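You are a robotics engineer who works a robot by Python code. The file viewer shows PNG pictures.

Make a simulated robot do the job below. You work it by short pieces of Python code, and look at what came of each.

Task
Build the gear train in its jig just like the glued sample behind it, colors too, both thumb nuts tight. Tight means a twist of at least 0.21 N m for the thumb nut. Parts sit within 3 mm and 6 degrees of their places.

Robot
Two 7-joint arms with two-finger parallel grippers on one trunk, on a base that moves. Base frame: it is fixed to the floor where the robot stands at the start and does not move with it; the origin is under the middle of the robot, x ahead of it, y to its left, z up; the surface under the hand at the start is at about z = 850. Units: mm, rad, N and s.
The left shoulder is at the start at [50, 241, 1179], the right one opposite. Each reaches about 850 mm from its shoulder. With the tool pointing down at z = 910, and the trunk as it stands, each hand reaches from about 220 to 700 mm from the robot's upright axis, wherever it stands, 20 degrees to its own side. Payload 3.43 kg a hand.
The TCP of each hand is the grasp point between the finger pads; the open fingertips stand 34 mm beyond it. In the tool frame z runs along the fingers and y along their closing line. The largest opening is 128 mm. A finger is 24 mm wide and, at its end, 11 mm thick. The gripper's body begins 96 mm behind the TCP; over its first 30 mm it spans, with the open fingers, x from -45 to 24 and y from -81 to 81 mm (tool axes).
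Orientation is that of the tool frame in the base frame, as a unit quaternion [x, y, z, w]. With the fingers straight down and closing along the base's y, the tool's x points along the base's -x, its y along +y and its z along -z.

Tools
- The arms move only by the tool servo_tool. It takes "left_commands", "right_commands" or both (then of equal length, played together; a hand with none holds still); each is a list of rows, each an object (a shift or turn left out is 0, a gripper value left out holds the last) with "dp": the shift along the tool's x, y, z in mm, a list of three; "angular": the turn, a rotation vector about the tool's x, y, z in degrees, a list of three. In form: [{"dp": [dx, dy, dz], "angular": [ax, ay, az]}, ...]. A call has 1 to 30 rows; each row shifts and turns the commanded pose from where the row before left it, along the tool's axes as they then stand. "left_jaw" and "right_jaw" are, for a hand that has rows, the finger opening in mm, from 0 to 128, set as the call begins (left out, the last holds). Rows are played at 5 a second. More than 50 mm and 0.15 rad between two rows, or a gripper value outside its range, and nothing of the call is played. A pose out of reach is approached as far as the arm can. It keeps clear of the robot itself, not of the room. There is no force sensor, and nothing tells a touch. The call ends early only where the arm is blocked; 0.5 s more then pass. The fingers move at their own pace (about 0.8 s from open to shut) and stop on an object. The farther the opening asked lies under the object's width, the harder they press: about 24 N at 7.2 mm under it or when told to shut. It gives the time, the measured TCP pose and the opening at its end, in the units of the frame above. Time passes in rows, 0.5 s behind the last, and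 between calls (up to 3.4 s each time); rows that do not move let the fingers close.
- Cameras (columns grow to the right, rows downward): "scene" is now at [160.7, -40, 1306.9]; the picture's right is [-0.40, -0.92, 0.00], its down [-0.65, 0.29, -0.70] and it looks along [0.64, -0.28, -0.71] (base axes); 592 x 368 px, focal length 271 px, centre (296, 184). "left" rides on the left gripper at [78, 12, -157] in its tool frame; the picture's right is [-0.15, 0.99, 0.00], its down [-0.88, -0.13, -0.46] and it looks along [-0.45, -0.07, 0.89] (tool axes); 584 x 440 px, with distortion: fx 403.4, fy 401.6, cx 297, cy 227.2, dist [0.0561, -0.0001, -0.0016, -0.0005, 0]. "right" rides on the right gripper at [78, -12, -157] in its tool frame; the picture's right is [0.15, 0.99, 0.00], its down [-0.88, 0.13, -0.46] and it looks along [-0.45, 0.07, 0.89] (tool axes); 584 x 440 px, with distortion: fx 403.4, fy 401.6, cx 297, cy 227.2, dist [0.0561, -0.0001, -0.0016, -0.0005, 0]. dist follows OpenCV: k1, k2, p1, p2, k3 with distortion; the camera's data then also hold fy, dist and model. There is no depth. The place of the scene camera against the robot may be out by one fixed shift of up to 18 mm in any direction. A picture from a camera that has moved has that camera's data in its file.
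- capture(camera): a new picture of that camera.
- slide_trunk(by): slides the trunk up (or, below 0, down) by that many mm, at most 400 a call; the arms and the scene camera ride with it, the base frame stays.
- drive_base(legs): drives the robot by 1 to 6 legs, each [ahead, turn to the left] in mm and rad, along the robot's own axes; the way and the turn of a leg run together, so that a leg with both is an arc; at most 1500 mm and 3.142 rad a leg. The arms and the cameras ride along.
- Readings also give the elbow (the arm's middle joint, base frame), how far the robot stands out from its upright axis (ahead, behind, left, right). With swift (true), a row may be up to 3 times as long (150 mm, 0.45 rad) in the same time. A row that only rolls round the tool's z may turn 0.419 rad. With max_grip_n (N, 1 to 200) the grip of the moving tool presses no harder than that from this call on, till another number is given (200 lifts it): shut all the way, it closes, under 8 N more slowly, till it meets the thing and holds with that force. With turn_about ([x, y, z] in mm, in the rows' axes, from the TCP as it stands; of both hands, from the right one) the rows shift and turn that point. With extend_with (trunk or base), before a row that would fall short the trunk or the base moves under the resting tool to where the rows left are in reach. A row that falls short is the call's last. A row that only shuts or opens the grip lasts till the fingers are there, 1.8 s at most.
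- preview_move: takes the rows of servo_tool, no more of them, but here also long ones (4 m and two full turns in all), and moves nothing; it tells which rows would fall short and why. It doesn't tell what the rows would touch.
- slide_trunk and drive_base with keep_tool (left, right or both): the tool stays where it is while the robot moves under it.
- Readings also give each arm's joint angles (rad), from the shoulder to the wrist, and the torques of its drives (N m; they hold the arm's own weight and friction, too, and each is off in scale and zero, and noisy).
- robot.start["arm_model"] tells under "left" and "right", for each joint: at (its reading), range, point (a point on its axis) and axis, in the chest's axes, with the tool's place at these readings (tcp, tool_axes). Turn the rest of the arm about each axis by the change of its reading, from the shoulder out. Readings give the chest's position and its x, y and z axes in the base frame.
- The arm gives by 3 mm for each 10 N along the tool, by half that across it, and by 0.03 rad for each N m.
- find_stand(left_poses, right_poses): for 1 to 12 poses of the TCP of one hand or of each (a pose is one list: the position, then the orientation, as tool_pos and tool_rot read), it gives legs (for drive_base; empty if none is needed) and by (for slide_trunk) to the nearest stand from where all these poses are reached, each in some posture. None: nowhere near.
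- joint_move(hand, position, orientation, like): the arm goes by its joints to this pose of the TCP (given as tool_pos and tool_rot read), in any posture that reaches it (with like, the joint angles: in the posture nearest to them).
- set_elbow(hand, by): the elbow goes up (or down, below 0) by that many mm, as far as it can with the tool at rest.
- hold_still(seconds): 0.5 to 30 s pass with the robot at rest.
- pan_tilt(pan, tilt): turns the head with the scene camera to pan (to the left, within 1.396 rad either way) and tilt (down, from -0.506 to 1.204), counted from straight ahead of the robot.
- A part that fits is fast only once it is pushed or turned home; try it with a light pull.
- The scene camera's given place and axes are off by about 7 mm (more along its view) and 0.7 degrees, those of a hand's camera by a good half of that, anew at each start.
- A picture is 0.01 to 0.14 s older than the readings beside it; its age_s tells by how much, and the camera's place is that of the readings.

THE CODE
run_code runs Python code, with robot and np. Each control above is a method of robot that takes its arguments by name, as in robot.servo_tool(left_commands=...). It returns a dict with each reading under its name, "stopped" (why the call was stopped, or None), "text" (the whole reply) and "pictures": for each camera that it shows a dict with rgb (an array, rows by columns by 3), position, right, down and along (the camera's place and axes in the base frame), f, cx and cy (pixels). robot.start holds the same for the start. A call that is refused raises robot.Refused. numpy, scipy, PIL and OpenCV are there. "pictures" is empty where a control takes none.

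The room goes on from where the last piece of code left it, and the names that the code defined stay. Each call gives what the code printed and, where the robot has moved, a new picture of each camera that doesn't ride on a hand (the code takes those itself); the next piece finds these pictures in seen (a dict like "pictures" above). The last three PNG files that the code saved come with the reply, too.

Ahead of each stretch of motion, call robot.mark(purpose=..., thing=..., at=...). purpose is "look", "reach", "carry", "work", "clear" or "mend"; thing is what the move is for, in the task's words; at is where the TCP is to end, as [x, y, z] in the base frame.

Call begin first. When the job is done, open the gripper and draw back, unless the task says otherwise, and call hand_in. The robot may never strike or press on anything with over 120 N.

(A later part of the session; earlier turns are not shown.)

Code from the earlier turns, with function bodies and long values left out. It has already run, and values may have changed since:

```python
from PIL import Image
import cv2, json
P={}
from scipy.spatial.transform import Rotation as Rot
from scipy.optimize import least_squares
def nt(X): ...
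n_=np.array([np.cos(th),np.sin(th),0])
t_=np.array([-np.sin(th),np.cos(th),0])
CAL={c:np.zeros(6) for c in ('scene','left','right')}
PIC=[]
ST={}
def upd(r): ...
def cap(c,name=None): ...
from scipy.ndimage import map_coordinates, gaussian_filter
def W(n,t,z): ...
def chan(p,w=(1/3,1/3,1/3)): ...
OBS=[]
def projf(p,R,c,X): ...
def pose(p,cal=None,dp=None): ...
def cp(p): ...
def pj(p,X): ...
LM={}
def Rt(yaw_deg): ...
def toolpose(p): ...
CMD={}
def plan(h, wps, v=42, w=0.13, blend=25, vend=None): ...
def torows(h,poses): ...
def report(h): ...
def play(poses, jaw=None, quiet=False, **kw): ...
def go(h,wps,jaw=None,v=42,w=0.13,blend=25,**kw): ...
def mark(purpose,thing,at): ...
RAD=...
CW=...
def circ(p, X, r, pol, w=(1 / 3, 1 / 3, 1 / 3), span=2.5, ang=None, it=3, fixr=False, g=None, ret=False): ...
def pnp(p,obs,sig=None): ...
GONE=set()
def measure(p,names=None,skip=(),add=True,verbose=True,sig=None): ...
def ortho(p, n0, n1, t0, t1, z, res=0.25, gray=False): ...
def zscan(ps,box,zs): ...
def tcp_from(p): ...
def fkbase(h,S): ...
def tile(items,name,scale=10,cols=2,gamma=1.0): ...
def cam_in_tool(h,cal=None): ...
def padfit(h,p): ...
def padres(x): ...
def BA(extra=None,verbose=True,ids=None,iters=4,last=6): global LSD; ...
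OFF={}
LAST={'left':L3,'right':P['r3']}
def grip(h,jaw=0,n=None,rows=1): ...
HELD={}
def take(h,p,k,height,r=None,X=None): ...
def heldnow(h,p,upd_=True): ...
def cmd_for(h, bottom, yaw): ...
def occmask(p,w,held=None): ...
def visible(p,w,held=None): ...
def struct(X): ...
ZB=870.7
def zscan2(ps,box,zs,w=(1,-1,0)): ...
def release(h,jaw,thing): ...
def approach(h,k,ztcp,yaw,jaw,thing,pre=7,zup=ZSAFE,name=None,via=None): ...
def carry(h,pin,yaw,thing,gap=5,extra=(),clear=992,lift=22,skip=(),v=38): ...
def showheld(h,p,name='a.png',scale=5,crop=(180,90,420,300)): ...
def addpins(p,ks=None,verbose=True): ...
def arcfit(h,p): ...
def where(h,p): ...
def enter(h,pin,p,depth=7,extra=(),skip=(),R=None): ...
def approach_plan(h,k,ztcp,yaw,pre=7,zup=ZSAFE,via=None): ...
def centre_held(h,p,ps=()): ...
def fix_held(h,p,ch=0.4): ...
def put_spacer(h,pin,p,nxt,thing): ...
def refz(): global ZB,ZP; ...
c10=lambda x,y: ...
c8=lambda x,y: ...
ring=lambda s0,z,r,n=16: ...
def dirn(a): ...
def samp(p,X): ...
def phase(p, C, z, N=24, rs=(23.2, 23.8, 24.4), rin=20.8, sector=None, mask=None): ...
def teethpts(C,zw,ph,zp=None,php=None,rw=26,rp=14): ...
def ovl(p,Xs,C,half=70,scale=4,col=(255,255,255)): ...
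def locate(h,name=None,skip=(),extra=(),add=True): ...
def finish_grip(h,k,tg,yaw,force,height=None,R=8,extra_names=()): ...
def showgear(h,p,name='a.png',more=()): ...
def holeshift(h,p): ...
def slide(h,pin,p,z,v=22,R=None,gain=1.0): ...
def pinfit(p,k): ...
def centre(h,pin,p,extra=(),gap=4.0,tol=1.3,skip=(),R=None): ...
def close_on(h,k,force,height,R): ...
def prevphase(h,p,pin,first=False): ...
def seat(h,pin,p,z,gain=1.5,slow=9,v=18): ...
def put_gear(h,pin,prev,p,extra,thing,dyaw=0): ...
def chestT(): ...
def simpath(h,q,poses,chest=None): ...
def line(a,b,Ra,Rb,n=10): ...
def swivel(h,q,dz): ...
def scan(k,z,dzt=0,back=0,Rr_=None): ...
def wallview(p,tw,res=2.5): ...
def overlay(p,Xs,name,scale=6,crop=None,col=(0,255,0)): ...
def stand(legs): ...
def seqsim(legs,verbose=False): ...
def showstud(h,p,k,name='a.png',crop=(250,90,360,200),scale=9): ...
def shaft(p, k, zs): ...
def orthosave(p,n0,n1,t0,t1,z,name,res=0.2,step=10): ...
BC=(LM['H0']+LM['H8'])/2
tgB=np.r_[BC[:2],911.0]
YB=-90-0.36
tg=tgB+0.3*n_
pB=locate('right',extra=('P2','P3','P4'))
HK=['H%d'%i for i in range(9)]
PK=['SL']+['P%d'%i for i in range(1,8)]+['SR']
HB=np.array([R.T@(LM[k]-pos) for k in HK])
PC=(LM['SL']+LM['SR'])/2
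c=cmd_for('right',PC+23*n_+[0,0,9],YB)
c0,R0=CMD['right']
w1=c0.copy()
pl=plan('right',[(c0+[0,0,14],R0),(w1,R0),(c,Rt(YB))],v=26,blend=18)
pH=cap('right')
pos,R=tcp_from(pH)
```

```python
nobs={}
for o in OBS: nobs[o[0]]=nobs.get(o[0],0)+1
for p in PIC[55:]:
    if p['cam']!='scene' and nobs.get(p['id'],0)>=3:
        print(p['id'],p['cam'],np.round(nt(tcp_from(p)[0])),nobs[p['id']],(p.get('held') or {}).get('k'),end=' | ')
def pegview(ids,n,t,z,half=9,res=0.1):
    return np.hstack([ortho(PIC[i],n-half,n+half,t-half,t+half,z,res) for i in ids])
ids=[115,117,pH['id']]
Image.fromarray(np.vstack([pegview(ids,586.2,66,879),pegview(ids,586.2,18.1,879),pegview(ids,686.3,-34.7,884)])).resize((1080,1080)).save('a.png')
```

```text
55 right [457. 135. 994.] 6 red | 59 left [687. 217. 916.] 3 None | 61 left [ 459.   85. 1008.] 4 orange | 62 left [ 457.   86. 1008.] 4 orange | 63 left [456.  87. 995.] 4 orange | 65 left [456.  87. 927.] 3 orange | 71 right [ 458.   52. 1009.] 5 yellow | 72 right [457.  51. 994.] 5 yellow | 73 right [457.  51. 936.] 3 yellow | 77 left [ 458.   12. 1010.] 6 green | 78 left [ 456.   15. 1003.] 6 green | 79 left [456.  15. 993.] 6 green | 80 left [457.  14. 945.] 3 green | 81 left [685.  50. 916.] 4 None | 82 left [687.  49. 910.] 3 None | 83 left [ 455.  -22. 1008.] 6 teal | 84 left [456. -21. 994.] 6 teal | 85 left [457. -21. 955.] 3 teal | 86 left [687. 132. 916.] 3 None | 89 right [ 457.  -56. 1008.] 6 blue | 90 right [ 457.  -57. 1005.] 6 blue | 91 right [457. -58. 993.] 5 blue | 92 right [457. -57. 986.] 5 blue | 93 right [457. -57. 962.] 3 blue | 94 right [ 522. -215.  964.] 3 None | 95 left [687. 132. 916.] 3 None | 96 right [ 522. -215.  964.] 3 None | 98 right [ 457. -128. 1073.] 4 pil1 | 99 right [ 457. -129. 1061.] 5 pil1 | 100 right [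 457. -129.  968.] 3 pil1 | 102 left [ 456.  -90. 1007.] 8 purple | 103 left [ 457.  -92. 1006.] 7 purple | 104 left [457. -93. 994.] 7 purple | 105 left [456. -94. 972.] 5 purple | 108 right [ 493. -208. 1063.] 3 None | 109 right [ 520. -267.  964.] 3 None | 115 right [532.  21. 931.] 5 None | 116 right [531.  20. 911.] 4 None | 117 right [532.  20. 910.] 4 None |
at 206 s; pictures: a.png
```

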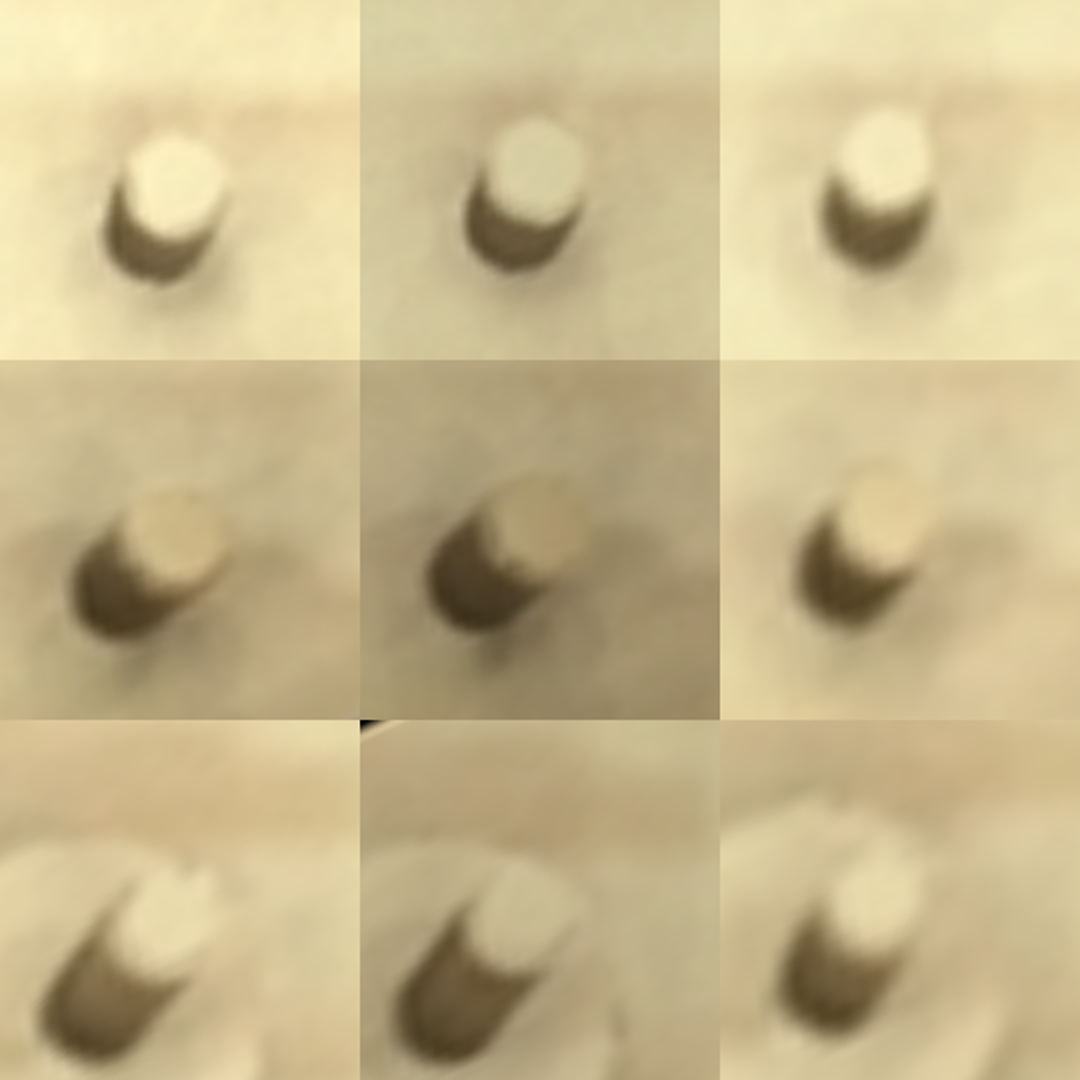

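```python
def okmask(p):
    D=occmask(p,p['w'],p.get('held'))
    if (p.get('held') or {}).get('k')!='bar' and 'Hbar' not in p:
        R,c=pose(p); m=np.zeros((440,584),np.uint8)
        X=np.array([W(n,t,z) for n in(512,550) for t in(max(-150,nt(c)[1]-330),min(190,nt(c)[1]+40)) for z in(871,892)])
        cv2.fillConvexPoly(m,cv2.convexHull(np.round(projf(p,R,c,X)).astype(np.int32)),1); D=np.minimum(D,cv2.distanceTransform(1-m,cv2.DIST_L2,3))
    return D
def patchmatch(p,ref,n,t,z,hn=9,ht=12,Dp=None,Dr=None,res=0.5,sh=None):
    def get(q,D,dn=0,dt=0):
        nn,tt=np.meshgrid(np.arange(-hn,hn+.01,res)+n+dn,np.arange(-ht,ht+.01,res)+t+dt,indexing='ij')
        X=nn[...,None]*n_+tt[...,None]*t_+np.array([0,0,z]); uv=pj(q,X.reshape(-1,3))
        if uv.min()<2 or uv[:,0].max()>581 or uv[:,1].max()>437: return None
        ui=uv.round().astype(int)
        if D is not None and D[ui[:,1],ui[:,0]].min()<3: return None
        if 'g' not in q: q['g']=np.log(q['rgb'].astype(float)@np.array([0.4,0.35,0.25])+20)
        v=map_coordinates(q['g'],[uv[:,1],uv[:,0]],order=1).reshape(nn.shape)
        return gaussian_filter(v,0.6/res)-gaussian_filter(v,3.0/res)
    B=get(ref,Dr)
    if B is None: return None
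    gn,gt=np.gradient(B,res); m=np.zeros(B.shape,bool); m[4:-4,4:-4]=1; J=np.c_[gn[m],gt[m],B[m]]; s=np.zeros(2)
    for it in range(12):
        A=get(p,Dp,*s)
        if A is None: return None
        sol=np.linalg.lstsq(J,A[m],rcond=None)[0]; gain=max(sol[2],0.3); s-=np.clip(sol[:2]/gain,-0.7,0.7)
    cc=np.corrcoef(A[m],B[m])[0,1]; r=A[m]-J@sol
    if cc<0.8: return None
    C=np.linalg.inv(J[:,:2].T@J[:,:2])*r.var()*30/gain**2+np.eye(2)*0.08**2
    return s,C,cc
GRID=[(n,t,ZB,9,12) for n in(562,580,604,622,640,660) for t in np.arange(-180,150,22)]+[(586.2,t,875,7,7) for t in(-29.9,18.1,66,114,162,210)]+[(398,t,ZB,7,12) for t in np.arange(-180,200,22)]
def texpnp(p,refs,pins=(),grid=None,sig=None,verbose=True):
    sig=np.r_[[1.2]*3,[.002]*3] if sig is None else sig; Dp=okmask(p); Drs=[okmask(r) for r in refs]
    for rnd in range(2):
        po=addpins(p,list(pins),verbose=False) if len(pins) else []
        M=[]
        for ref,Dr in zip(refs,Drs):
            for n,t,z,hn,ht in (grid or GRID):
                m=patchmatch(p,ref,n,t,z,hn,ht,Dp,Dr)
                if m is not None: M.append((W(n,t,z),pj(p,W(n+m[0][0],t+m[0][1],z))[0],np.linalg.cholesky(np.linalg.inv(m[1])).T,z))
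        X=np.array([m[0] for m in M]); U=np.array([m[1] for m in M]); L=np.array([m[2] for m in M])
        Ji=np.array([np.linalg.inv(np.c_[pj(p,x+n_)[0]-pj(p,x)[0],pj(p,x+t_)[0]-pj(p,x)[0]]) for x in X]); LJ=L@Ji/np.sqrt(len(refs))/1.5
        def f(e):
            R,c=pose(p,None,e); r=np.einsum('kij,kj->ki',LJ,projf(p,R,c,X)-U); nr=np.linalg.norm(r,axis=1)[:,None]
            rp=[(projf(p,R,c,LM[o[1]][None])[0]-o[2])/0.2 for o in po]
            return np.r_[(r/(1+(nr/1.5)**2)**.25).ravel(),np.ravel(rp),e/sig]
        s=least_squares(f,p.get('d',np.zeros(6)),x_scale=sig); p['d']=s.x
    if verbose: print('  tex',[r['id'] for r in refs],'n',len(M),'rms %.2f'%np.sqrt(np.mean(s.fun[:2*len(M)]**2)),'pins',[(o[1],np.round(pj(p,LM[o[1]])[0]-o[2],1).tolist()) for o in po],'d',nt(p['d'][:3]),1000*nt(p['d'][3:]))
def barerr(p,pr=True):
    pos,R=tcp_from(p); X=pos+(HB+[0,0,6])@R.T; e=np.array([nt(x-LM[k]) for x,k in zip(X,PK)])
    a=np.array([nt(x) for x in X]); yaw=-(e[0,0]-e[8,0])/299.6; pitch=(a[0,2]-a[8,2])/299.6
    if pr: print('  bar: SL',e[0],'SR',e[8],'mean n,t',e[:,:2].mean(0),'yaw mrad %.1f pitch %.1f'%(1000*yaw,1000*pitch),'z %.1f'%a[:,2].mean())
    return e[:,:2].mean(0),yaw,pitch,a[:,2].mean()
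pH['held']=dict(HELD['right'])
for refs in([71],[72],[89],[90],[77],[78],[115],[71,72,89,90,77,78]):
    pH['d']=0.5*pB['d']+np.r_[-1.0*n_,0,0,0]
    texpnp(pH,[PIC[i] for i in refs],('P2','P3')); barerr(pH)
```

```text
tex [71] n 29 rms 0.65 pins [('P2', [0.0, 0.0]), ('P3', [0.1, 0.1])] d [-0.98 -0.55  0.88] [-0.5   1.25  0.3 ]
  bar: SL [20.58 -0.59 11.43] SR [20.33 -0.59 11.43] mean n,t [20.46 -0.59] yaw mrad -0.8 pitch 0.0 z 995.0
  tex [72] n 27 rms 0.57 pins [('P2', [0.0, 0.0]), ('P3', [0.1, 0.1])] d [-0.97 -0.56  0.83] [-0.5   1.18  0.47]
  bar: SL [20.57 -0.6  11.38] SR [20.37 -0.6  11.38] mean n,t [20.47 -0.6 ] yaw mrad -0.7 pitch 0.0 z 994.9
  tex [89] n 21 rms 0.64 pins [('P2', [0.0, -0.1]), ('P3', [0.0, 0.1])] d [-0.96 -0.57  0.49] [-1.1   1.08  0.91]
  bar: SL [20.52 -0.63 10.95] SR [20.45 -0.63 11.13] mean n,t [20.48 -0.63] yaw mrad -0.2 pitch -0.6 z 994.6
  tex [90] n 21 rms 0.64 pins [('P2', [0.0, -0.1]), ('P3', [0.0, 0.1])] d [-0.97 -0.58  0.52] [-0.94  1.02  0.75]
  bar: SL [20.53 -0.64 11.  ] SR [20.42 -0.63 11.14] mean n,t [20.48 -0.64] yaw mrad -0.4 pitch -0.4 z 994.6
  tex [77] n 28 rms 0.62 pins [('P2', [0.1, 0.0]), ('P3', [0.1, 0.1])] d [-0.97 -0.52  0.9 ] [-1.01  1.34  0.76]
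  bar: SL [20.53 -0.57 11.37] SR [20.41 -0.57 11.53] mean n,t [20.47 -0.57] yaw mrad -0.4 pitch -0.5 z 995.0
  tex [78] n 26 rms 0.60 pins [('P2', [0.1, 0.0]), ('P3', [0.1, 0.1])] d [-0.96 -0.5   0.91] [-1.32  1.13  1.08]
  bar: SL [20.49 -0.57 11.34] SR [20.47 -0.56 11.59] mean n,t [20.48 -0.56] yaw mrad -0.1 pitch -0.8 z 995.0
  tex [115] n 19 rms 0.71 pins [('P2', [0.1, 0.0]), ('P3', [0.1, 0.1])] d [-0.95 -0.57  0.8 ] [-0.15  1.2   0.95]
  bar: SL [20.52 -0.61 11.4 ] SR [20.46 -0.6  11.3 ] mean n,t [20.49 -0.61] yaw mrad -0.2 pitch 0.4 z 994.9
  tex [71, 72, 89, 90, 77, 78] n 152 rms 0.33 pins [('P2', [0.0, 0.0]), ('P3', [0.1, 0.1])] d [-0.98 -0.57  0.81] [-0.42  1.09  0.49]
  bar: SL [20.56 -0.61 11.37] SR [20.36 -0.61 11.35] mean n,t [20.46 -0.61] yaw mrad -0.7 pitch 0.1 z 994.9
at 206 s; pictures: none, as the robot has not moved
```

```python
def barholes(p):
    pos,R=tcp_from(p); out=[]
    for i in(2,3,4,5,6):
        X0=pos+R@HB[i]; X,r_,rms,pk,fr=circ(p,X0,3.58,-1,span=1.5); out.append((i,np.round(nt(X-X0)[:2],2).tolist(),round(fr,2)))
    print('  holes',out)
barholes(pB); barholes(pH)
REFS=[PIC[i] for i in(71,72,89,77)]+[pH]
def barlook(pins=(),name='a.png'):
    p=cap('right'); p['w']=23.3; p['held']=dict(HELD['right']); p['d']=0.7*LAST['right']['d']; pose(p)
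    texpnp(p,REFS,pins); LAST['right']=p; pos,R=tcp_from(p); OFF['right']=(pos-CMD['right'][0],R@CMD['right'][1].T); print('  true-cmd',nt(OFF['right'][0]))
    e=barerr(p); barholes(p); overlay(p,[LM[k]+[0,0,1.5] for k in PK]+list(pos+HB@R.T),name,3,(180,0,440,350)); return p,e
LAST['right']=pH
(en,et),yw,pt,zb=barerr(pH)
go('right',[(CMD['right'][0]+W(-en,-et,988.6-zb),Rt(YB))],v=12)
pV,e=barlook()
```

```text
holes [(2, [-0.01, -0.01], np.float64(1.0)), (3, [0.02, 0.01], np.float64(1.0)), (4, [-0.0, 0.0], np.float64(0.79)), (5, [-0.0, -0.0], np.float64(1.0)), (6, [-0.06, 0.01], np.float64(1.0))]
  holes [(2, [0.05, -0.01], np.float64(0.98)), (3, [0.05, 0.01], np.float64(1.0)), (4, [-0.0, 0.02], np.float64(0.54)), (5, [0.0, 0.03], np.float64(1.0)), (6, [-0.04, 0.03], np.float64(0.85))]
  bar: SL [20.56 -0.61 11.37] SR [20.36 -0.61 11.35] mean n,t [20.46 -0.61] yaw mrad -0.7 pitch 0.1 z 994.9
right t 206.5 tcp [ 458.81   22.16 1012.3 ] -cmd [-1.06  0.94 -0.24] rot err mrad [-1.61  1.18  6.65] w 23.3 elbow [ 327.14 -247.31 1246.7 ] q [1.812, 0.241, -1.679, 1.435, -1.333, 1.557, -0.391] tq [13.7, 0.06, 6.31, -1.23, 0.06, -0.03, 0.07] chest z 1178.0 out [545.0, 280.0, 602.0, 357.0]
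  tex [71, 72, 89, 77, 118] n 161 rms 0.32 pins [] d [0.02 0.11 0.15] [ 0.98  0.11 -0.02]
  true-cmd [-0.16 -0.3   1.33]
  bar: SL [2.83 1.06 4.98] SR [2.6  1.07 5.13] mean n,t [2.71 1.06] yaw mrad -0.8 pitch -0.5 z 988.6
  holes [(2, [0.1, 0.0], np.float64(0.88)), (3, [0.04, 0.04], np.float64(1.0)), (4, [0.0, -0.03], np.float64(0.58)), (5, [-0.01, 0.0], np.float64(1.0)), (6, [-0.07, 0.03], np.float64(1.0))]
at 207 s; pictures: scene, a.png
```

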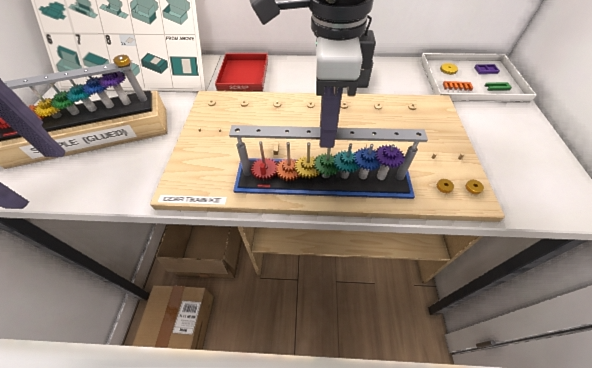

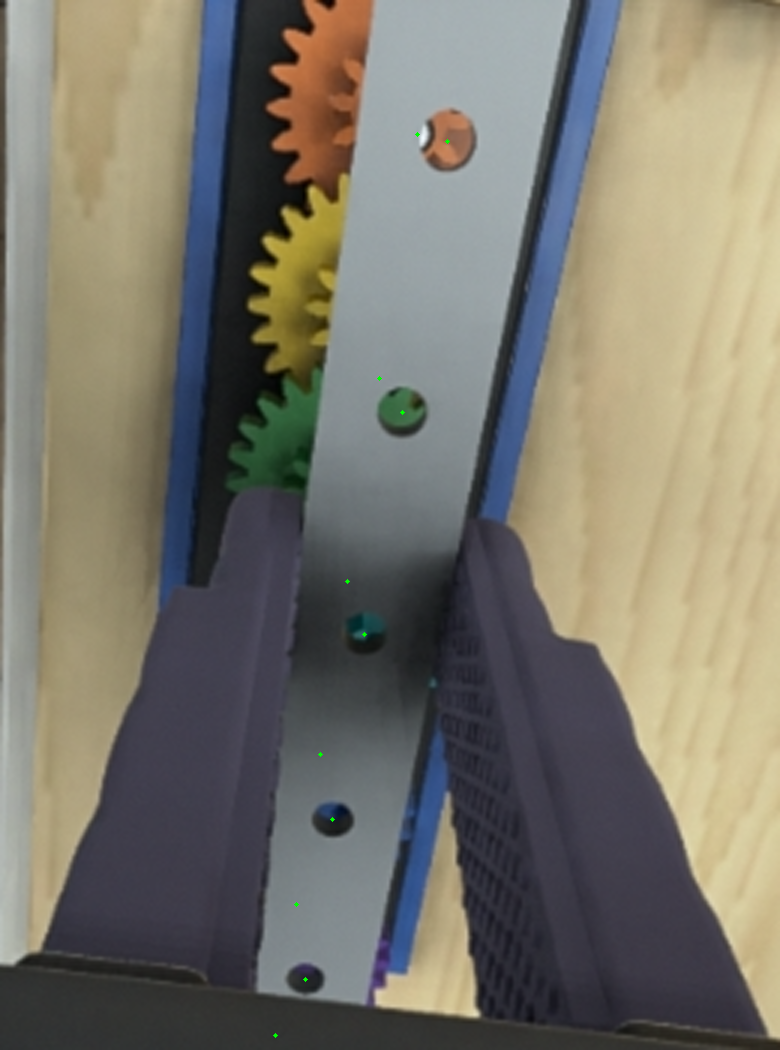

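```python
(en,et),yw,pt,zb=e; YB+=0.08
HB[:,1]+=0.0009*HB[:,0]
go('right',[(CMD['right'][0]+W(-0.9*en,-0.9*et,986.8-zb),Rt(YB))],v=12)
pV,e=barlook()
```

```text
right t 207.4 tcp [ 457.14   19.84 1010.5 ] -cmd [-0.28 -0.42 -0.25] rot err mrad [-1.61  1.18  5.25] w 23.3 elbow [ 327.44 -253.1  1246.4 ] q [1.808, 0.25, -1.681, 1.454, -1.335, 1.552, -0.379] tq [13.67, 0.39, 6.38, -1.74, 0.04, 0.06, -0.04] chest z 1178.0 out [542.0, 280.0, 602.0, 360.0]
  tex [71, 72, 89, 77, 118] n 159 rms 0.36 pins [] d [-0.72 -1.85  0.84] [-0.62  0.75 -0.14]
  true-cmd [-1.07 -0.53  0.39]
  bar: SL [-0.33 -0.1   2.43] SR [-1.   -0.09  2.23] mean n,t [-0.67 -0.1 ] yaw mrad -2.3 pitch 0.7 z 985.9
  holes [(2, [0.02, 0.01], np.float64(0.92)), (3, [0.01, 0.04], np.float64(1.0)), (4, [-0.0, -0.04], np.float64(0.62)), (5, [0.05, 0.01], np.float64(1.0)), (6, [0.0, 0.01], np.float64(1.0))]
at 207 s; pictures: scene, a.png
```

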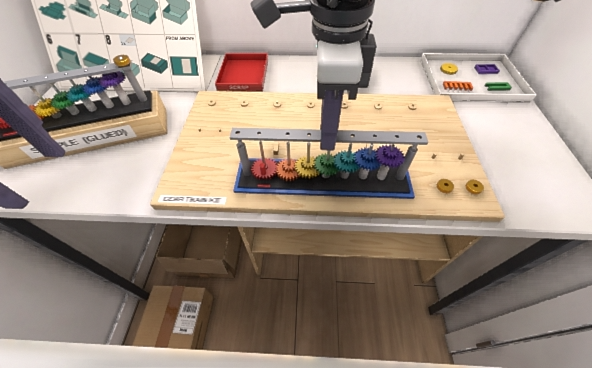

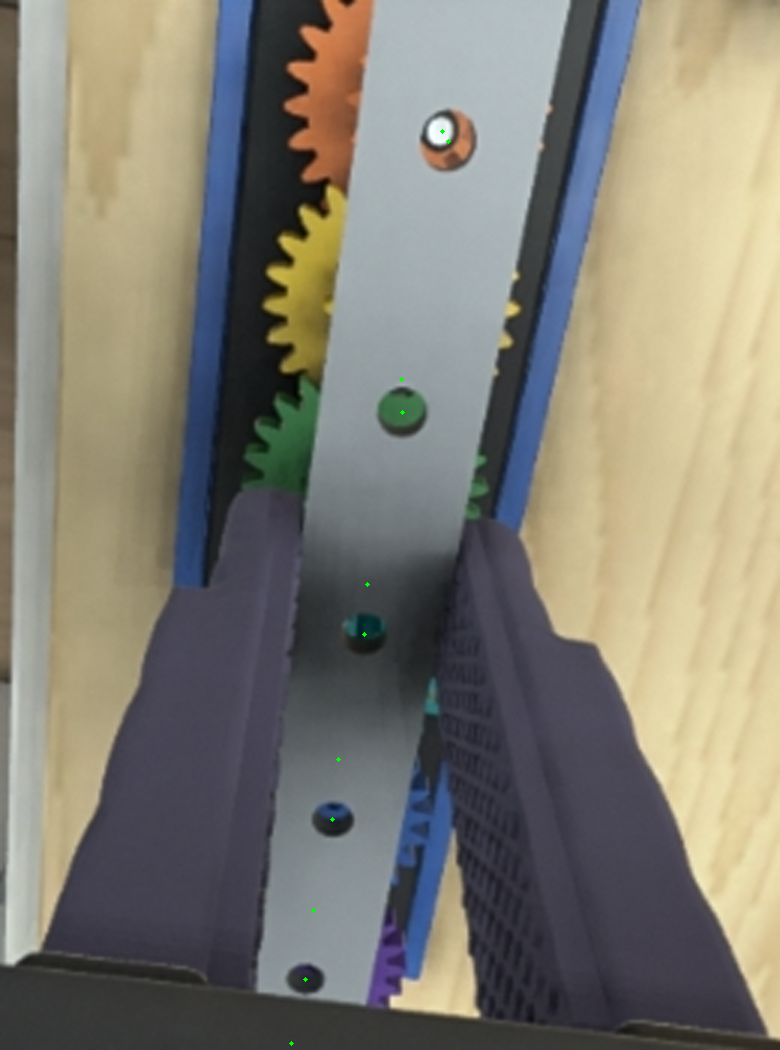

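```python
(en,et),yw,pt,zb=e; YB+=0.10
c0=CMD['right'][0]; a=c0+W(0.45,0.1,-0.3); b=a+[0,0,976.5-zb]
play({'right':[(a,Rt(YB))]+[(a+(b-a)*f,Rt(YB)) for f in(0.25,0.5,0.75,1)]})
pV,e=barlook()
```

```text
right t 208.7 tcp [ 455.89   21.11 1001.  ] -cmd [-1.99  0.75 -0.09] rot err mrad [0.   0.   3.51] w 23.3 elbow [ 329.48 -250.34 1242.  ] q [1.796, 0.253, -1.688, 1.463, -1.349, 1.536, -0.377] tq [13.56, 0.77, 6.22, -0.82, 0.19, 0.13, -0.23] chest z 1178.0 out [542.0, 280.0, 602.0, 361.0]
  tex [71, 72, 89, 77, 118] n 151 rms 0.36 pins [] d [-0.81 -0.71  0.19] [-0.77  0.84  0.84]
  true-cmd [-1.83 -0.68  1.59]
  bar: SL [-1.04 -0.11 -5.8 ] SR [-0.83 -0.1  -6.47] mean n,t [-0.93 -0.1 ] yaw mrad 0.7 pitch 2.3 z 977.4
  holes [(2, [0.05, -0.04], np.float64(0.94)), (3, [0.02, 0.01], np.float64(0.85)), (4, [0.21, -0.45], np.float64(0.67)), (5, [0.04, -0.02], np.float64(1.0)), (6, [0.01, 0.02], np.float64(1.0))]
at 209 s; pictures: scene, a.png
```

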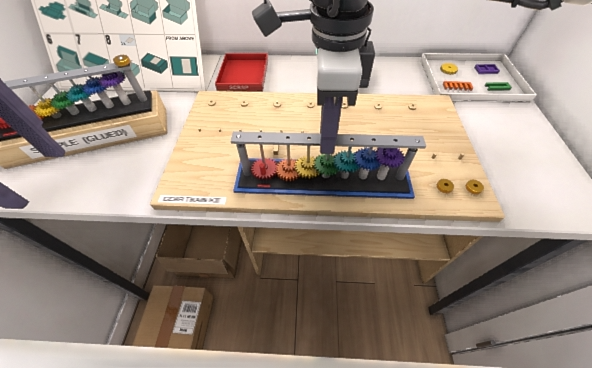

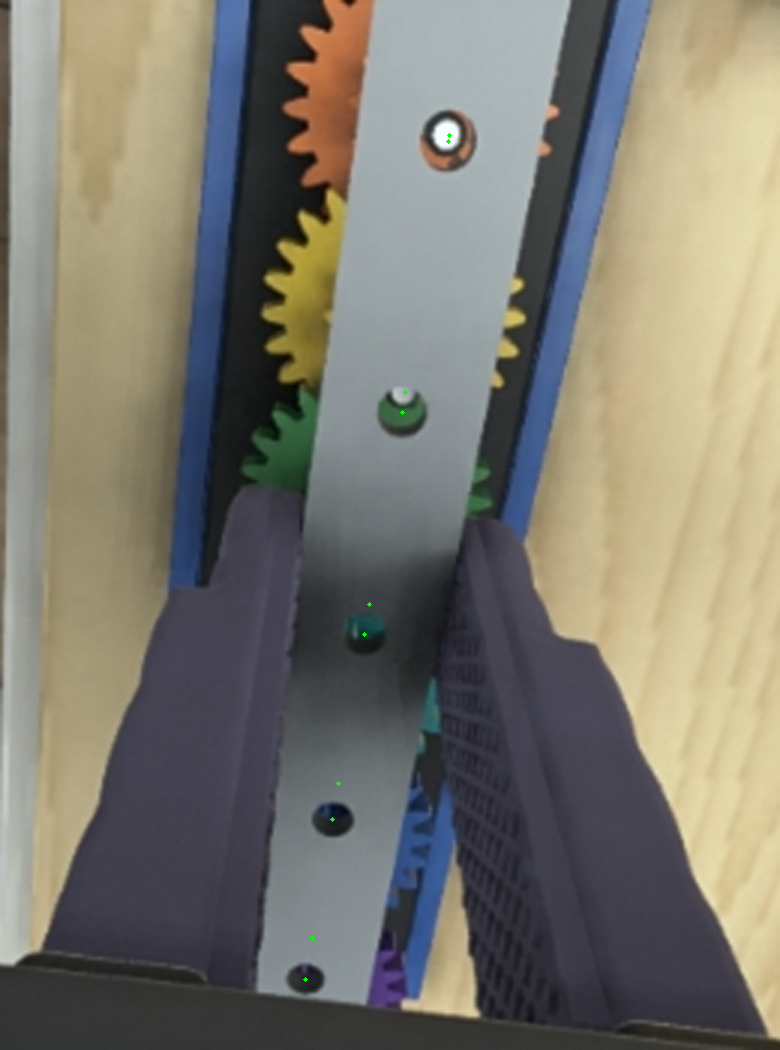

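```python
(en,et),yw,pt,zb=e
c0=CMD['right'][0]; a=c0+W(0.5,0.0,-2.0); b=a+[0,0,963.3-zb+2.0]
play({'right':[(a,Rt(YB))]+[(a+(b-a)*f,Rt(YB)) for f in(0.2,0.4,0.6,0.8,0.92,1)]})
pV,e=barlook()
```

```text
right t 210.3 tcp [457.19  21.32 988.3 ] -cmd [-1.19  0.96  1.3 ] rot err mrad [-2.8  -0.44  9.1 ] w 23.3 elbow [ 328.64 -249.67 1236.6 ] q [1.772, 0.251, -1.7, 1.464, -1.367, 1.517, -0.38] tq [12.81, -0.02, 5.59, -1.18, 0.0, -0.16, -0.08] chest z 1177.5 out [543.0, 280.0, 602.0, 361.0]
  tex [71, 72, 89, 77, 118] n 141 rms 0.35 pins [] d [-0.75 -1.51  0.91] [-0.94  0.19  1.83]
  true-cmd [-1.72 -0.44  1.51]
  bar: SL [ -1.02   0.08 -20.25] SR [  0.29   0.09 -20.35] mean n,t [-0.35  0.09] yaw mrad 4.4 pitch 0.4 z 963.2
  holes [(2, [0.07, -0.04], np.float64(1.0)), (3, [0.08, 0.0], np.float64(0.96)), (4, [0.01, -0.16], np.float64(0.71)), (5, [0.02, -0.13], np.float64(1.0)), (6, [-0.08, -0.17], np.float64(0.81))]
at 210 s; pictures: scene, a.png
```

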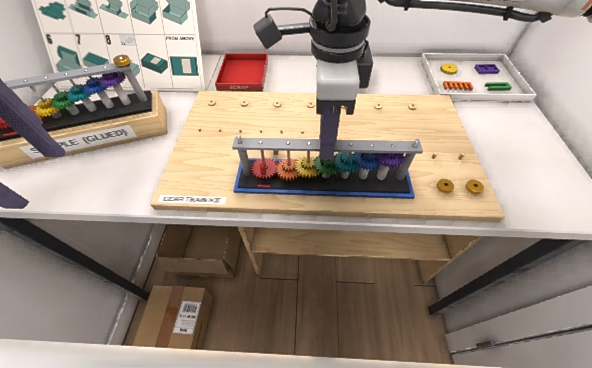

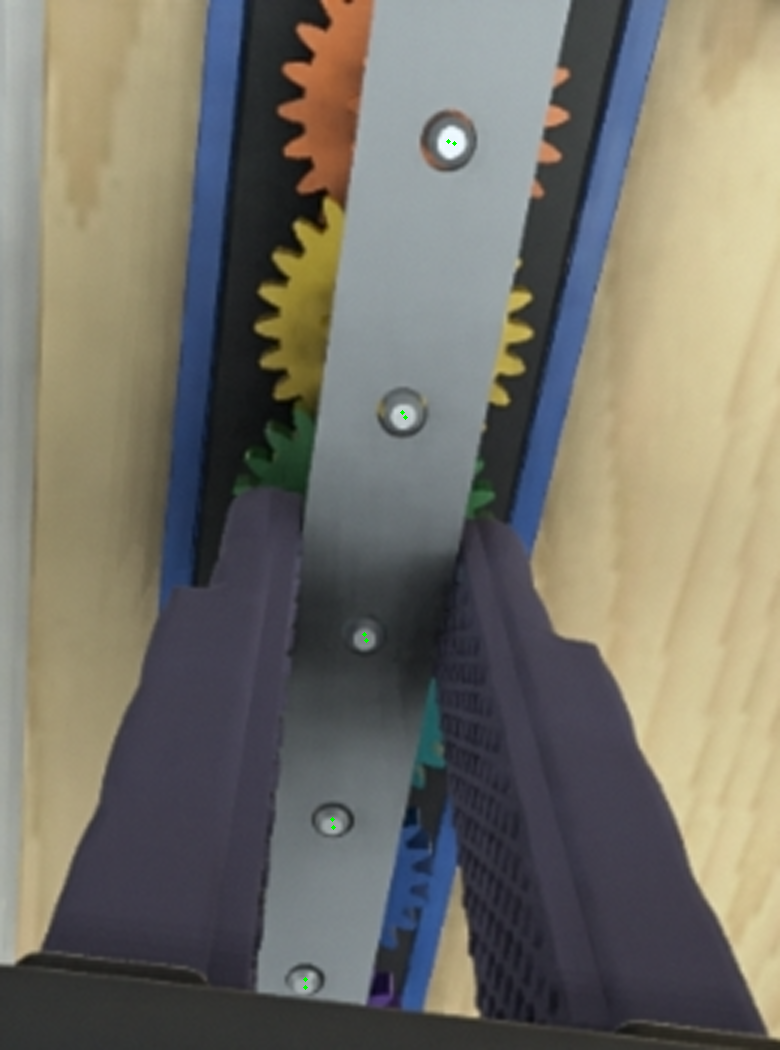

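```python
def cropat(p,X,half=45,scale=5,Xs=()):
    u=pj(p,X)[0]; x0=int(np.clip(u[0]-half,0,p['rgb'].shape[1]-2*half)); y0=int(np.clip(u[1]-half,0,p['rgb'].shape[0]-2*half))
    im=cv2.resize(np.ascontiguousarray(p['rgb'][y0:y0+2*half,x0:x0+2*half]),None,fx=scale,fy=scale,interpolation=cv2.INTER_CUBIC)
    if len(Xs):
        for v in pj(p,np.array(Xs)): cv2.circle(im,(int(round((v[0]-x0+.5)*scale-.5)),int(round((v[1]-y0+.5)*scale-.5))),1,(0,255,0),-1)
    return im
ring=lambda X,r,N=24: [X+r*np.array([np.cos(t),np.sin(t),0]) for t in np.linspace(0,2*np.pi,N,endpoint=False)]
X=LM['nut1']; Xs=ring(X,15.5)+ring(np.r_[X[:2],ZB],15.5)
cands=[]
for p in PIC:
    if p['cam']=='scene' or 'w' not in p: continue
    R,c=pose(p); u=pj(p,X)[0]
    if (X-c)@R[2]>50 and 20<u[0]<564 and 20<u[1]<420 and occmask(p,p['w'],p.get('held'))[int(u[1]),int(u[0])]>12: cands.append((p['id'],round(np.degrees(np.arctan2(np.linalg.norm((X-c)[:2]),(c-X)[2]))),round(np.linalg.norm(X-c))))
print(cands)
best=sorted(cands,key=lambda c:-c[1])[:4]+[c for c in cands if c[0] in(109,110)]
ims=[cropat(PIC[c[0]],X,40,6,Xs) for c in best]
Image.fromarray(np.vstack([np.hstack(ims[:3]),np.hstack(ims[3:6])])).save('a.png')
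print(P.keys())
```

```text
[(23, 32, 372), (40, 39, 385), (41, 38, 382), (42, 40, 371), (46, 33, 362), (47, 34, 362), (48, 35, 353), (89, 40, 364), (90, 40, 361), (94, 23, 255), (96, 23, 255), (97, 24, 248), (102, 36, 347), (103, 36, 346), (104, 37, 336), (105, 39, 317), (106, 15, 345), (108, 15, 345), (109, 16, 245), (110, 17, 236)]
dict_keys(['scene', 'left', 'right', 's1', 's2', 'l2', 'r2', 'l3', 'r3', 'l4', 'l5', 'l6', 'l7', 'l8', 'l9', 'l10'])
at 210 s; pictures: a.png
```

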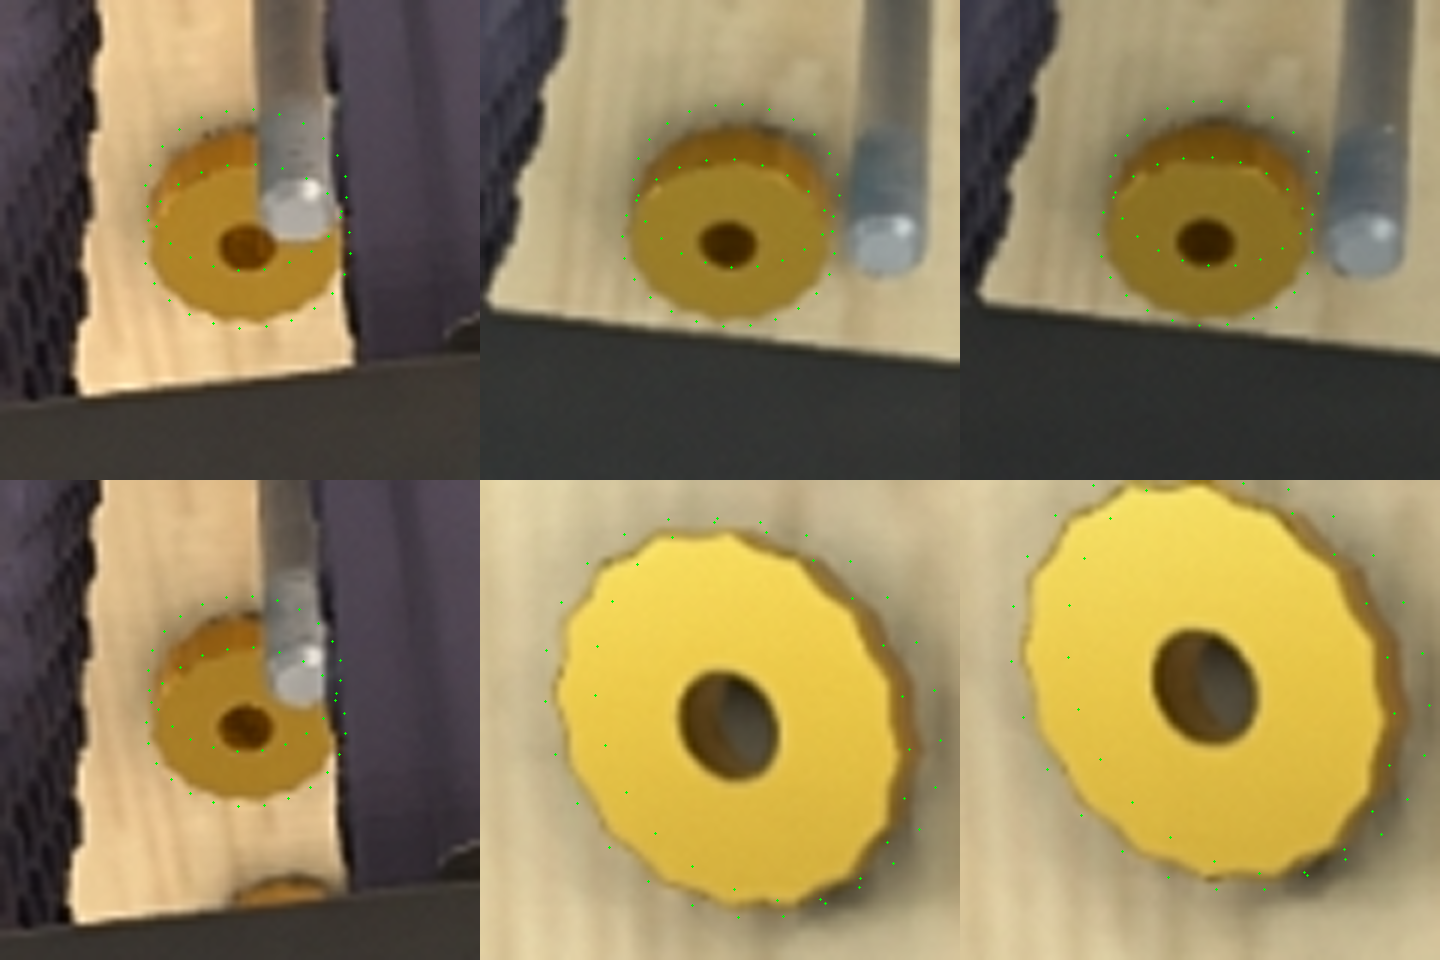

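```python
release('right',44,'top bar')
pW=cap('right'); pW['w']=44; pW['d']=pV['d'].copy(); pose(pW); overlay(pW,[LM[k]+[0,0,1.5] for k in PK],'b.png',3,(150,0,470,350))
YN=-45; tgN=np.r_[LM['nut1'][:2],909.0]
mark('reach','thumb nut',tgN)
c0,R0=CMD['right']; off=W(-1.0,1.0,1.0); c=tgN-off+[0,0,9]
w1=c0+[0,0,46]; w2=c+[0,0,0]+12*t_; w2[2]=1028
pl=plan('right',[(w1,R0),(w2,Rt(YN)),(c+[0,0,40],Rt(YN)),(c,Rt(YN))],v=42,blend=20)
print([np.round(nt(a)).tolist() for a,b in pl])
sp=simpath('right',ST['right_joint angles'],pl); print([np.round(nt(e)).tolist() for q_,e in sp][-4:],np.round(sp[-1][0],2))
play({'right':pl})
pR=locate('right'); overlay(pR,[LM[k] for k in LM if k not in GONE],'a.png',2)
```

```text
right t 211.1 tcp [457.53  20.59 986.2 ] -cmd [-0.84  0.23 -0.8 ] rot err mrad [-2.8  -0.44  9.1 ] w 44.7 elbow [ 327.59 -250.01 1238.4 ] q [1.787, 0.25, -1.724, 1.466, -1.351, 1.497, -0.382] tq [13.5, 0.94, 6.58, -1.51, -0.03, 0.0, 0.06] chest z 1177.1 out [543.0, 280.0, 602.0, 361.0]
[[458.0, 20.0, 1007.0], [458.0, 8.0, 1032.0], [455.0, -25.0, 1032.0], [453.0, -60.0, 1031.0], [450.0, -94.0, 1030.0], [448.0, -129.0, 1030.0], [445.0, -163.0, 1029.0], [443.0, -196.0, 1026.0], [442.0, -208.0, 995.0], [442.0, -214.0, 956.0], [442.0, -215.0, 929.0], [442.0, -215.0, 917.0]]
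[[233.0, -423.0, 1220.0], [231.0, -427.0, 1206.0], [232.0, -427.0, 1196.0], [233.0, -427.0, 1191.0]] [ 1.66  0.92 -1.76  1.79 -1.54  1.44 -1.5 ]
right t 214.0 tcp [ 443.67 -214.08  917.2 ] -cmd [1.22 0.54 0.2 ] rot err mrad [0.   0.   5.68] w 44.7 elbow [ 234.35 -426.14 1196.7 ] q [1.681, 0.911, -1.791, 1.778, -1.532, 1.428, -1.503] tq [11.24, -0.75, 6.07, -0.24, -0.11, -0.08, 0.05] chest z 1177.1 out [527.0, 280.0, 602.0, 541.0]
pic 124 d [-1.06 -0.69 -0.19] [-0.09  0.14  0.  ] nut1(r4.27 -0.0,-0.0)
  true tcp [ 443.77 -214.74  918.02] true-cmd [ 1.32 -0.12  1.02] [-0.92  0.53  4.78] n obs 1
at 214 s; pictures: scene, b.png, a.png
```

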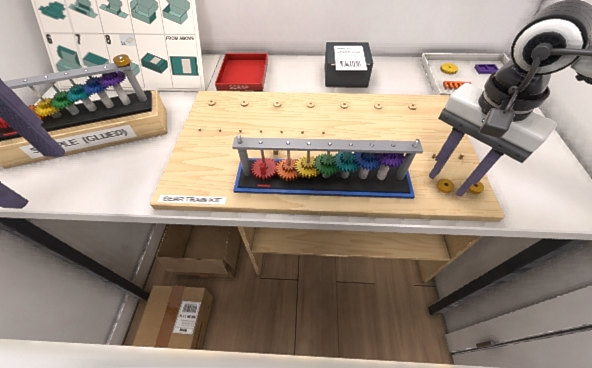

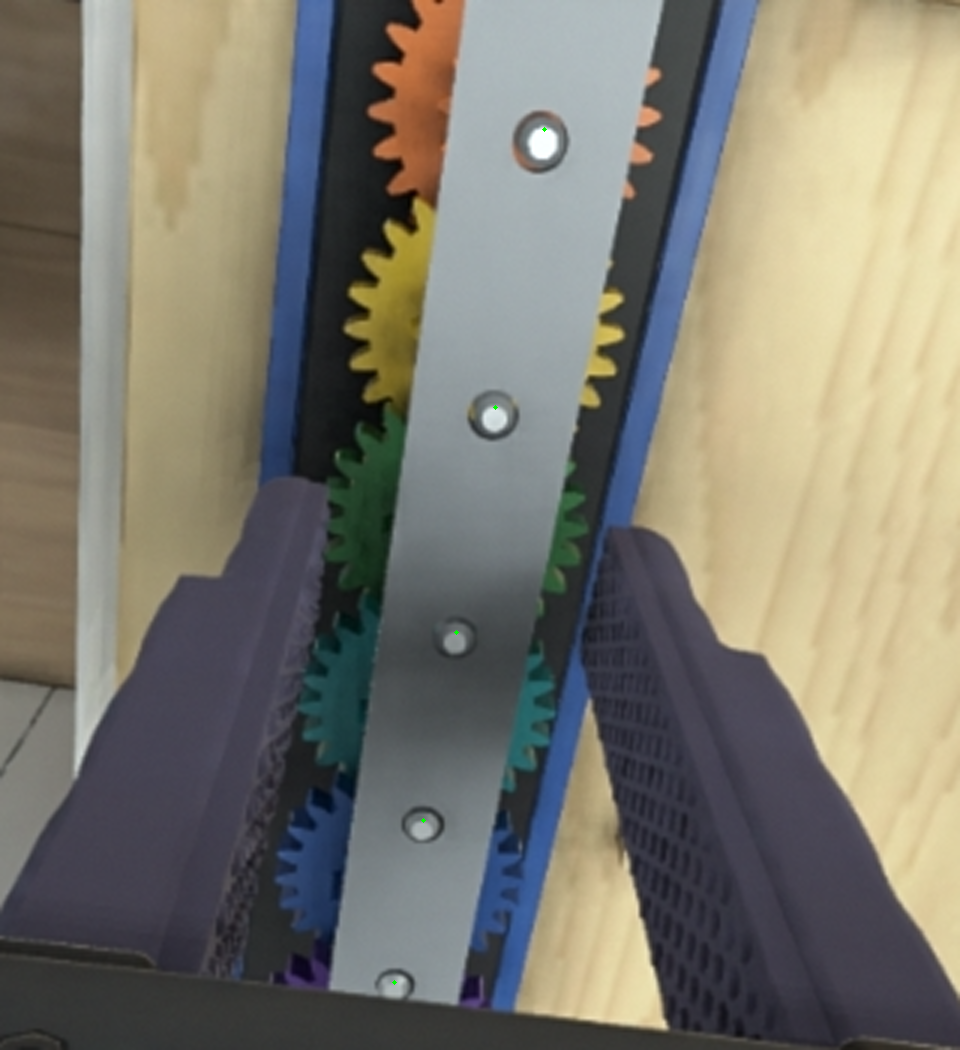

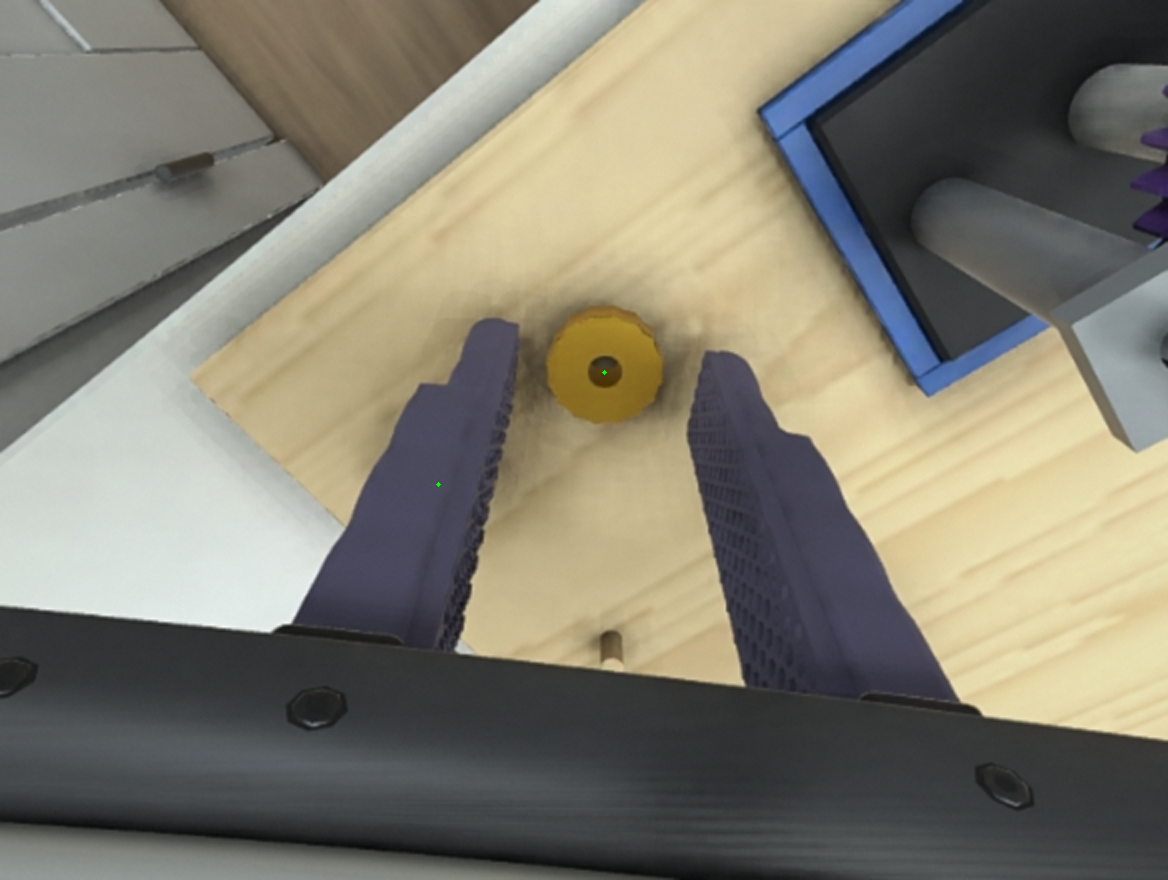

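```python
GRIDN=[(n,t,ZB,9,12) for n in(400,482,500,545,563,581) for t in np.arange(-285,-165,22)]+[(398,t,ZB,7,12) for t in np.arange(-160,-60,22)]+[(n,t,ZB,9,12) for n in(418,436,454) for t in(-172,)]+[(388,t,ZB,6,12) for t in np.arange(-285,-100,22)]
def nutlook(k,name='a.png',refs=(94,96,109,110,108)):
    p=cap('right'); p['w']=ST['right_width']; p['held']=HELD.get('right'); p['d']=LAST['right']['d'].copy(); pose(p); return nutfit(p,k,name,refs)
def nutfit(p,k,name='a.png',refs=(94,96,109,110,108)):
    measure(p,names=[k],sig=np.r_[[1.0]*3,[.002]*3],verbose=False,add=False)
    texpnp(p,[PIC[i] for i in refs],grid=GRIDN); LAST['right']=p; pos,R=tcp_from(p); OFF['right']=(pos-CMD['right'][0],R@CMD['right'][1].T)
    X,r_,rms,pk,fr=circ(p,LM[k],RAD[k],-1,CW.get(k,(1/3,1/3,1/3)))
    print('  tcp',nt(pos),'true-cmd',nt(OFF['right'][0]),1000*nt(Rot.from_matrix(OFF['right'][1]).as_rotvec()),'nut moved',nt(X-LM[k]),'r %.2f fr %.2f'%(r_,fr),'nut in tool',R.T@(X-pos))
    w=p['w']; E=[pos+R@np.array([x,s*w/2-0.3,z]) for x in(-12,12) for s in(-1,1) for z in np.arange(-30,34.1,4)]
    overlay(p,E+ring(X,15)+ring(X,4.25,12),name,5,(200,130,420,350)); return p,R.T@(X-pos)
pR,nin=nutfit(pR,'nut1')
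print(CAL['right'])
```

```text
tex [94, 96, 109, 110, 108] n 48 rms 0.33 pins [] d [-1.52 -0.46  0.63] [ 0.05  0.28 -1.25]
  tcp [ 443.31 -214.51  918.84] true-cmd [0.86 0.11 1.84] [-0.78  0.67  3.53] nut moved [-0.19  0.06  0.  ] r 4.29 fr 1.00 nut in tool [ 2.12 -0.73 34.5 ]
[-2.54  1.2   2.52  0.   -0.    0.  ]
at 214 s; pictures: a.png
```

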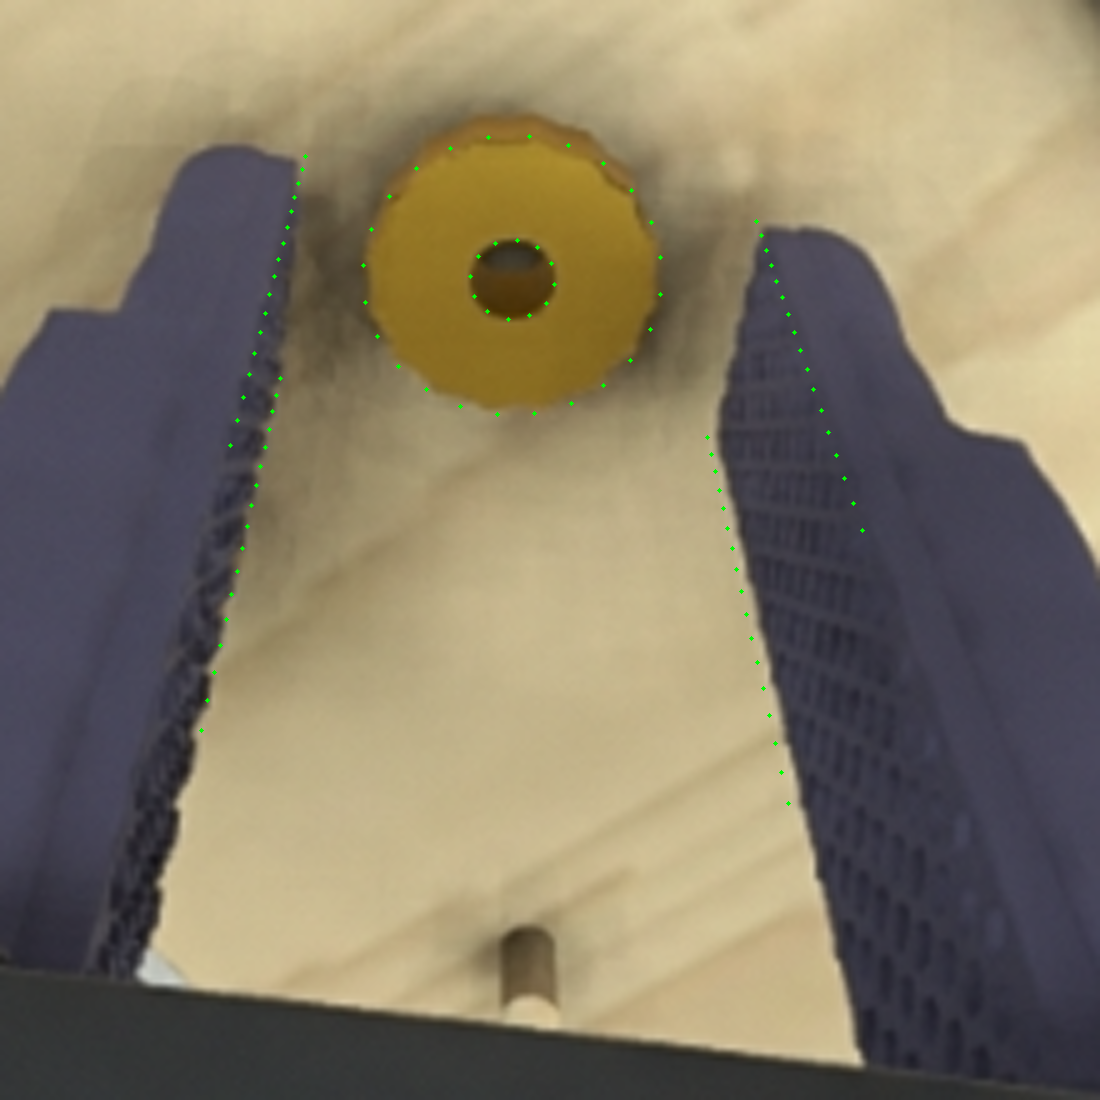

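```python
AX=np.array([0.2,-0.3,24.7])
def nut_move(nin,yaw,jaw=None,gain=0.9):
    d=nin-AX; d[:2]*=gain; R=Rt(yaw); go('right',[(CMD['right'][0]+R@d,R)],jaw=jaw,v=12)
nut_move(nin,YN,jaw=38)
pR,nin=nutlook('nut1')
```

```text
right t 214.7 tcp [ 441.9  -213.49  907.4 ] -cmd [0.95 0.18 0.2 ] rot err mrad [0.   0.   5.68] w 37.6 elbow [ 234.21 -424.08 1191.3 ] q [1.662, 0.915, -1.796, 1.785, -1.55, 1.408, -1.497] tq [11.48, -0.12, 6.57, -0.14, -0.06, 0.0, 0.1] chest z 1176.8 out [525.0, 280.0, 602.0, 542.0]
  tex [94, 96, 109, 110, 108] n 48 rms 0.34 pins [] d [-0.69 -0.2   0.51] [-0.06  0.11 -0.56]
  tcp [ 441.12 -214.65  908.6 ] true-cmd [ 0.17 -0.98  1.41] [-0.62 -0.94  3.9 ] nut moved [-0.2   0.01  0.  ] r 4.31 fr 1.00 nut in tool [ 0.66  0.82 24.27]
at 215 s; pictures: scene, a.png
```

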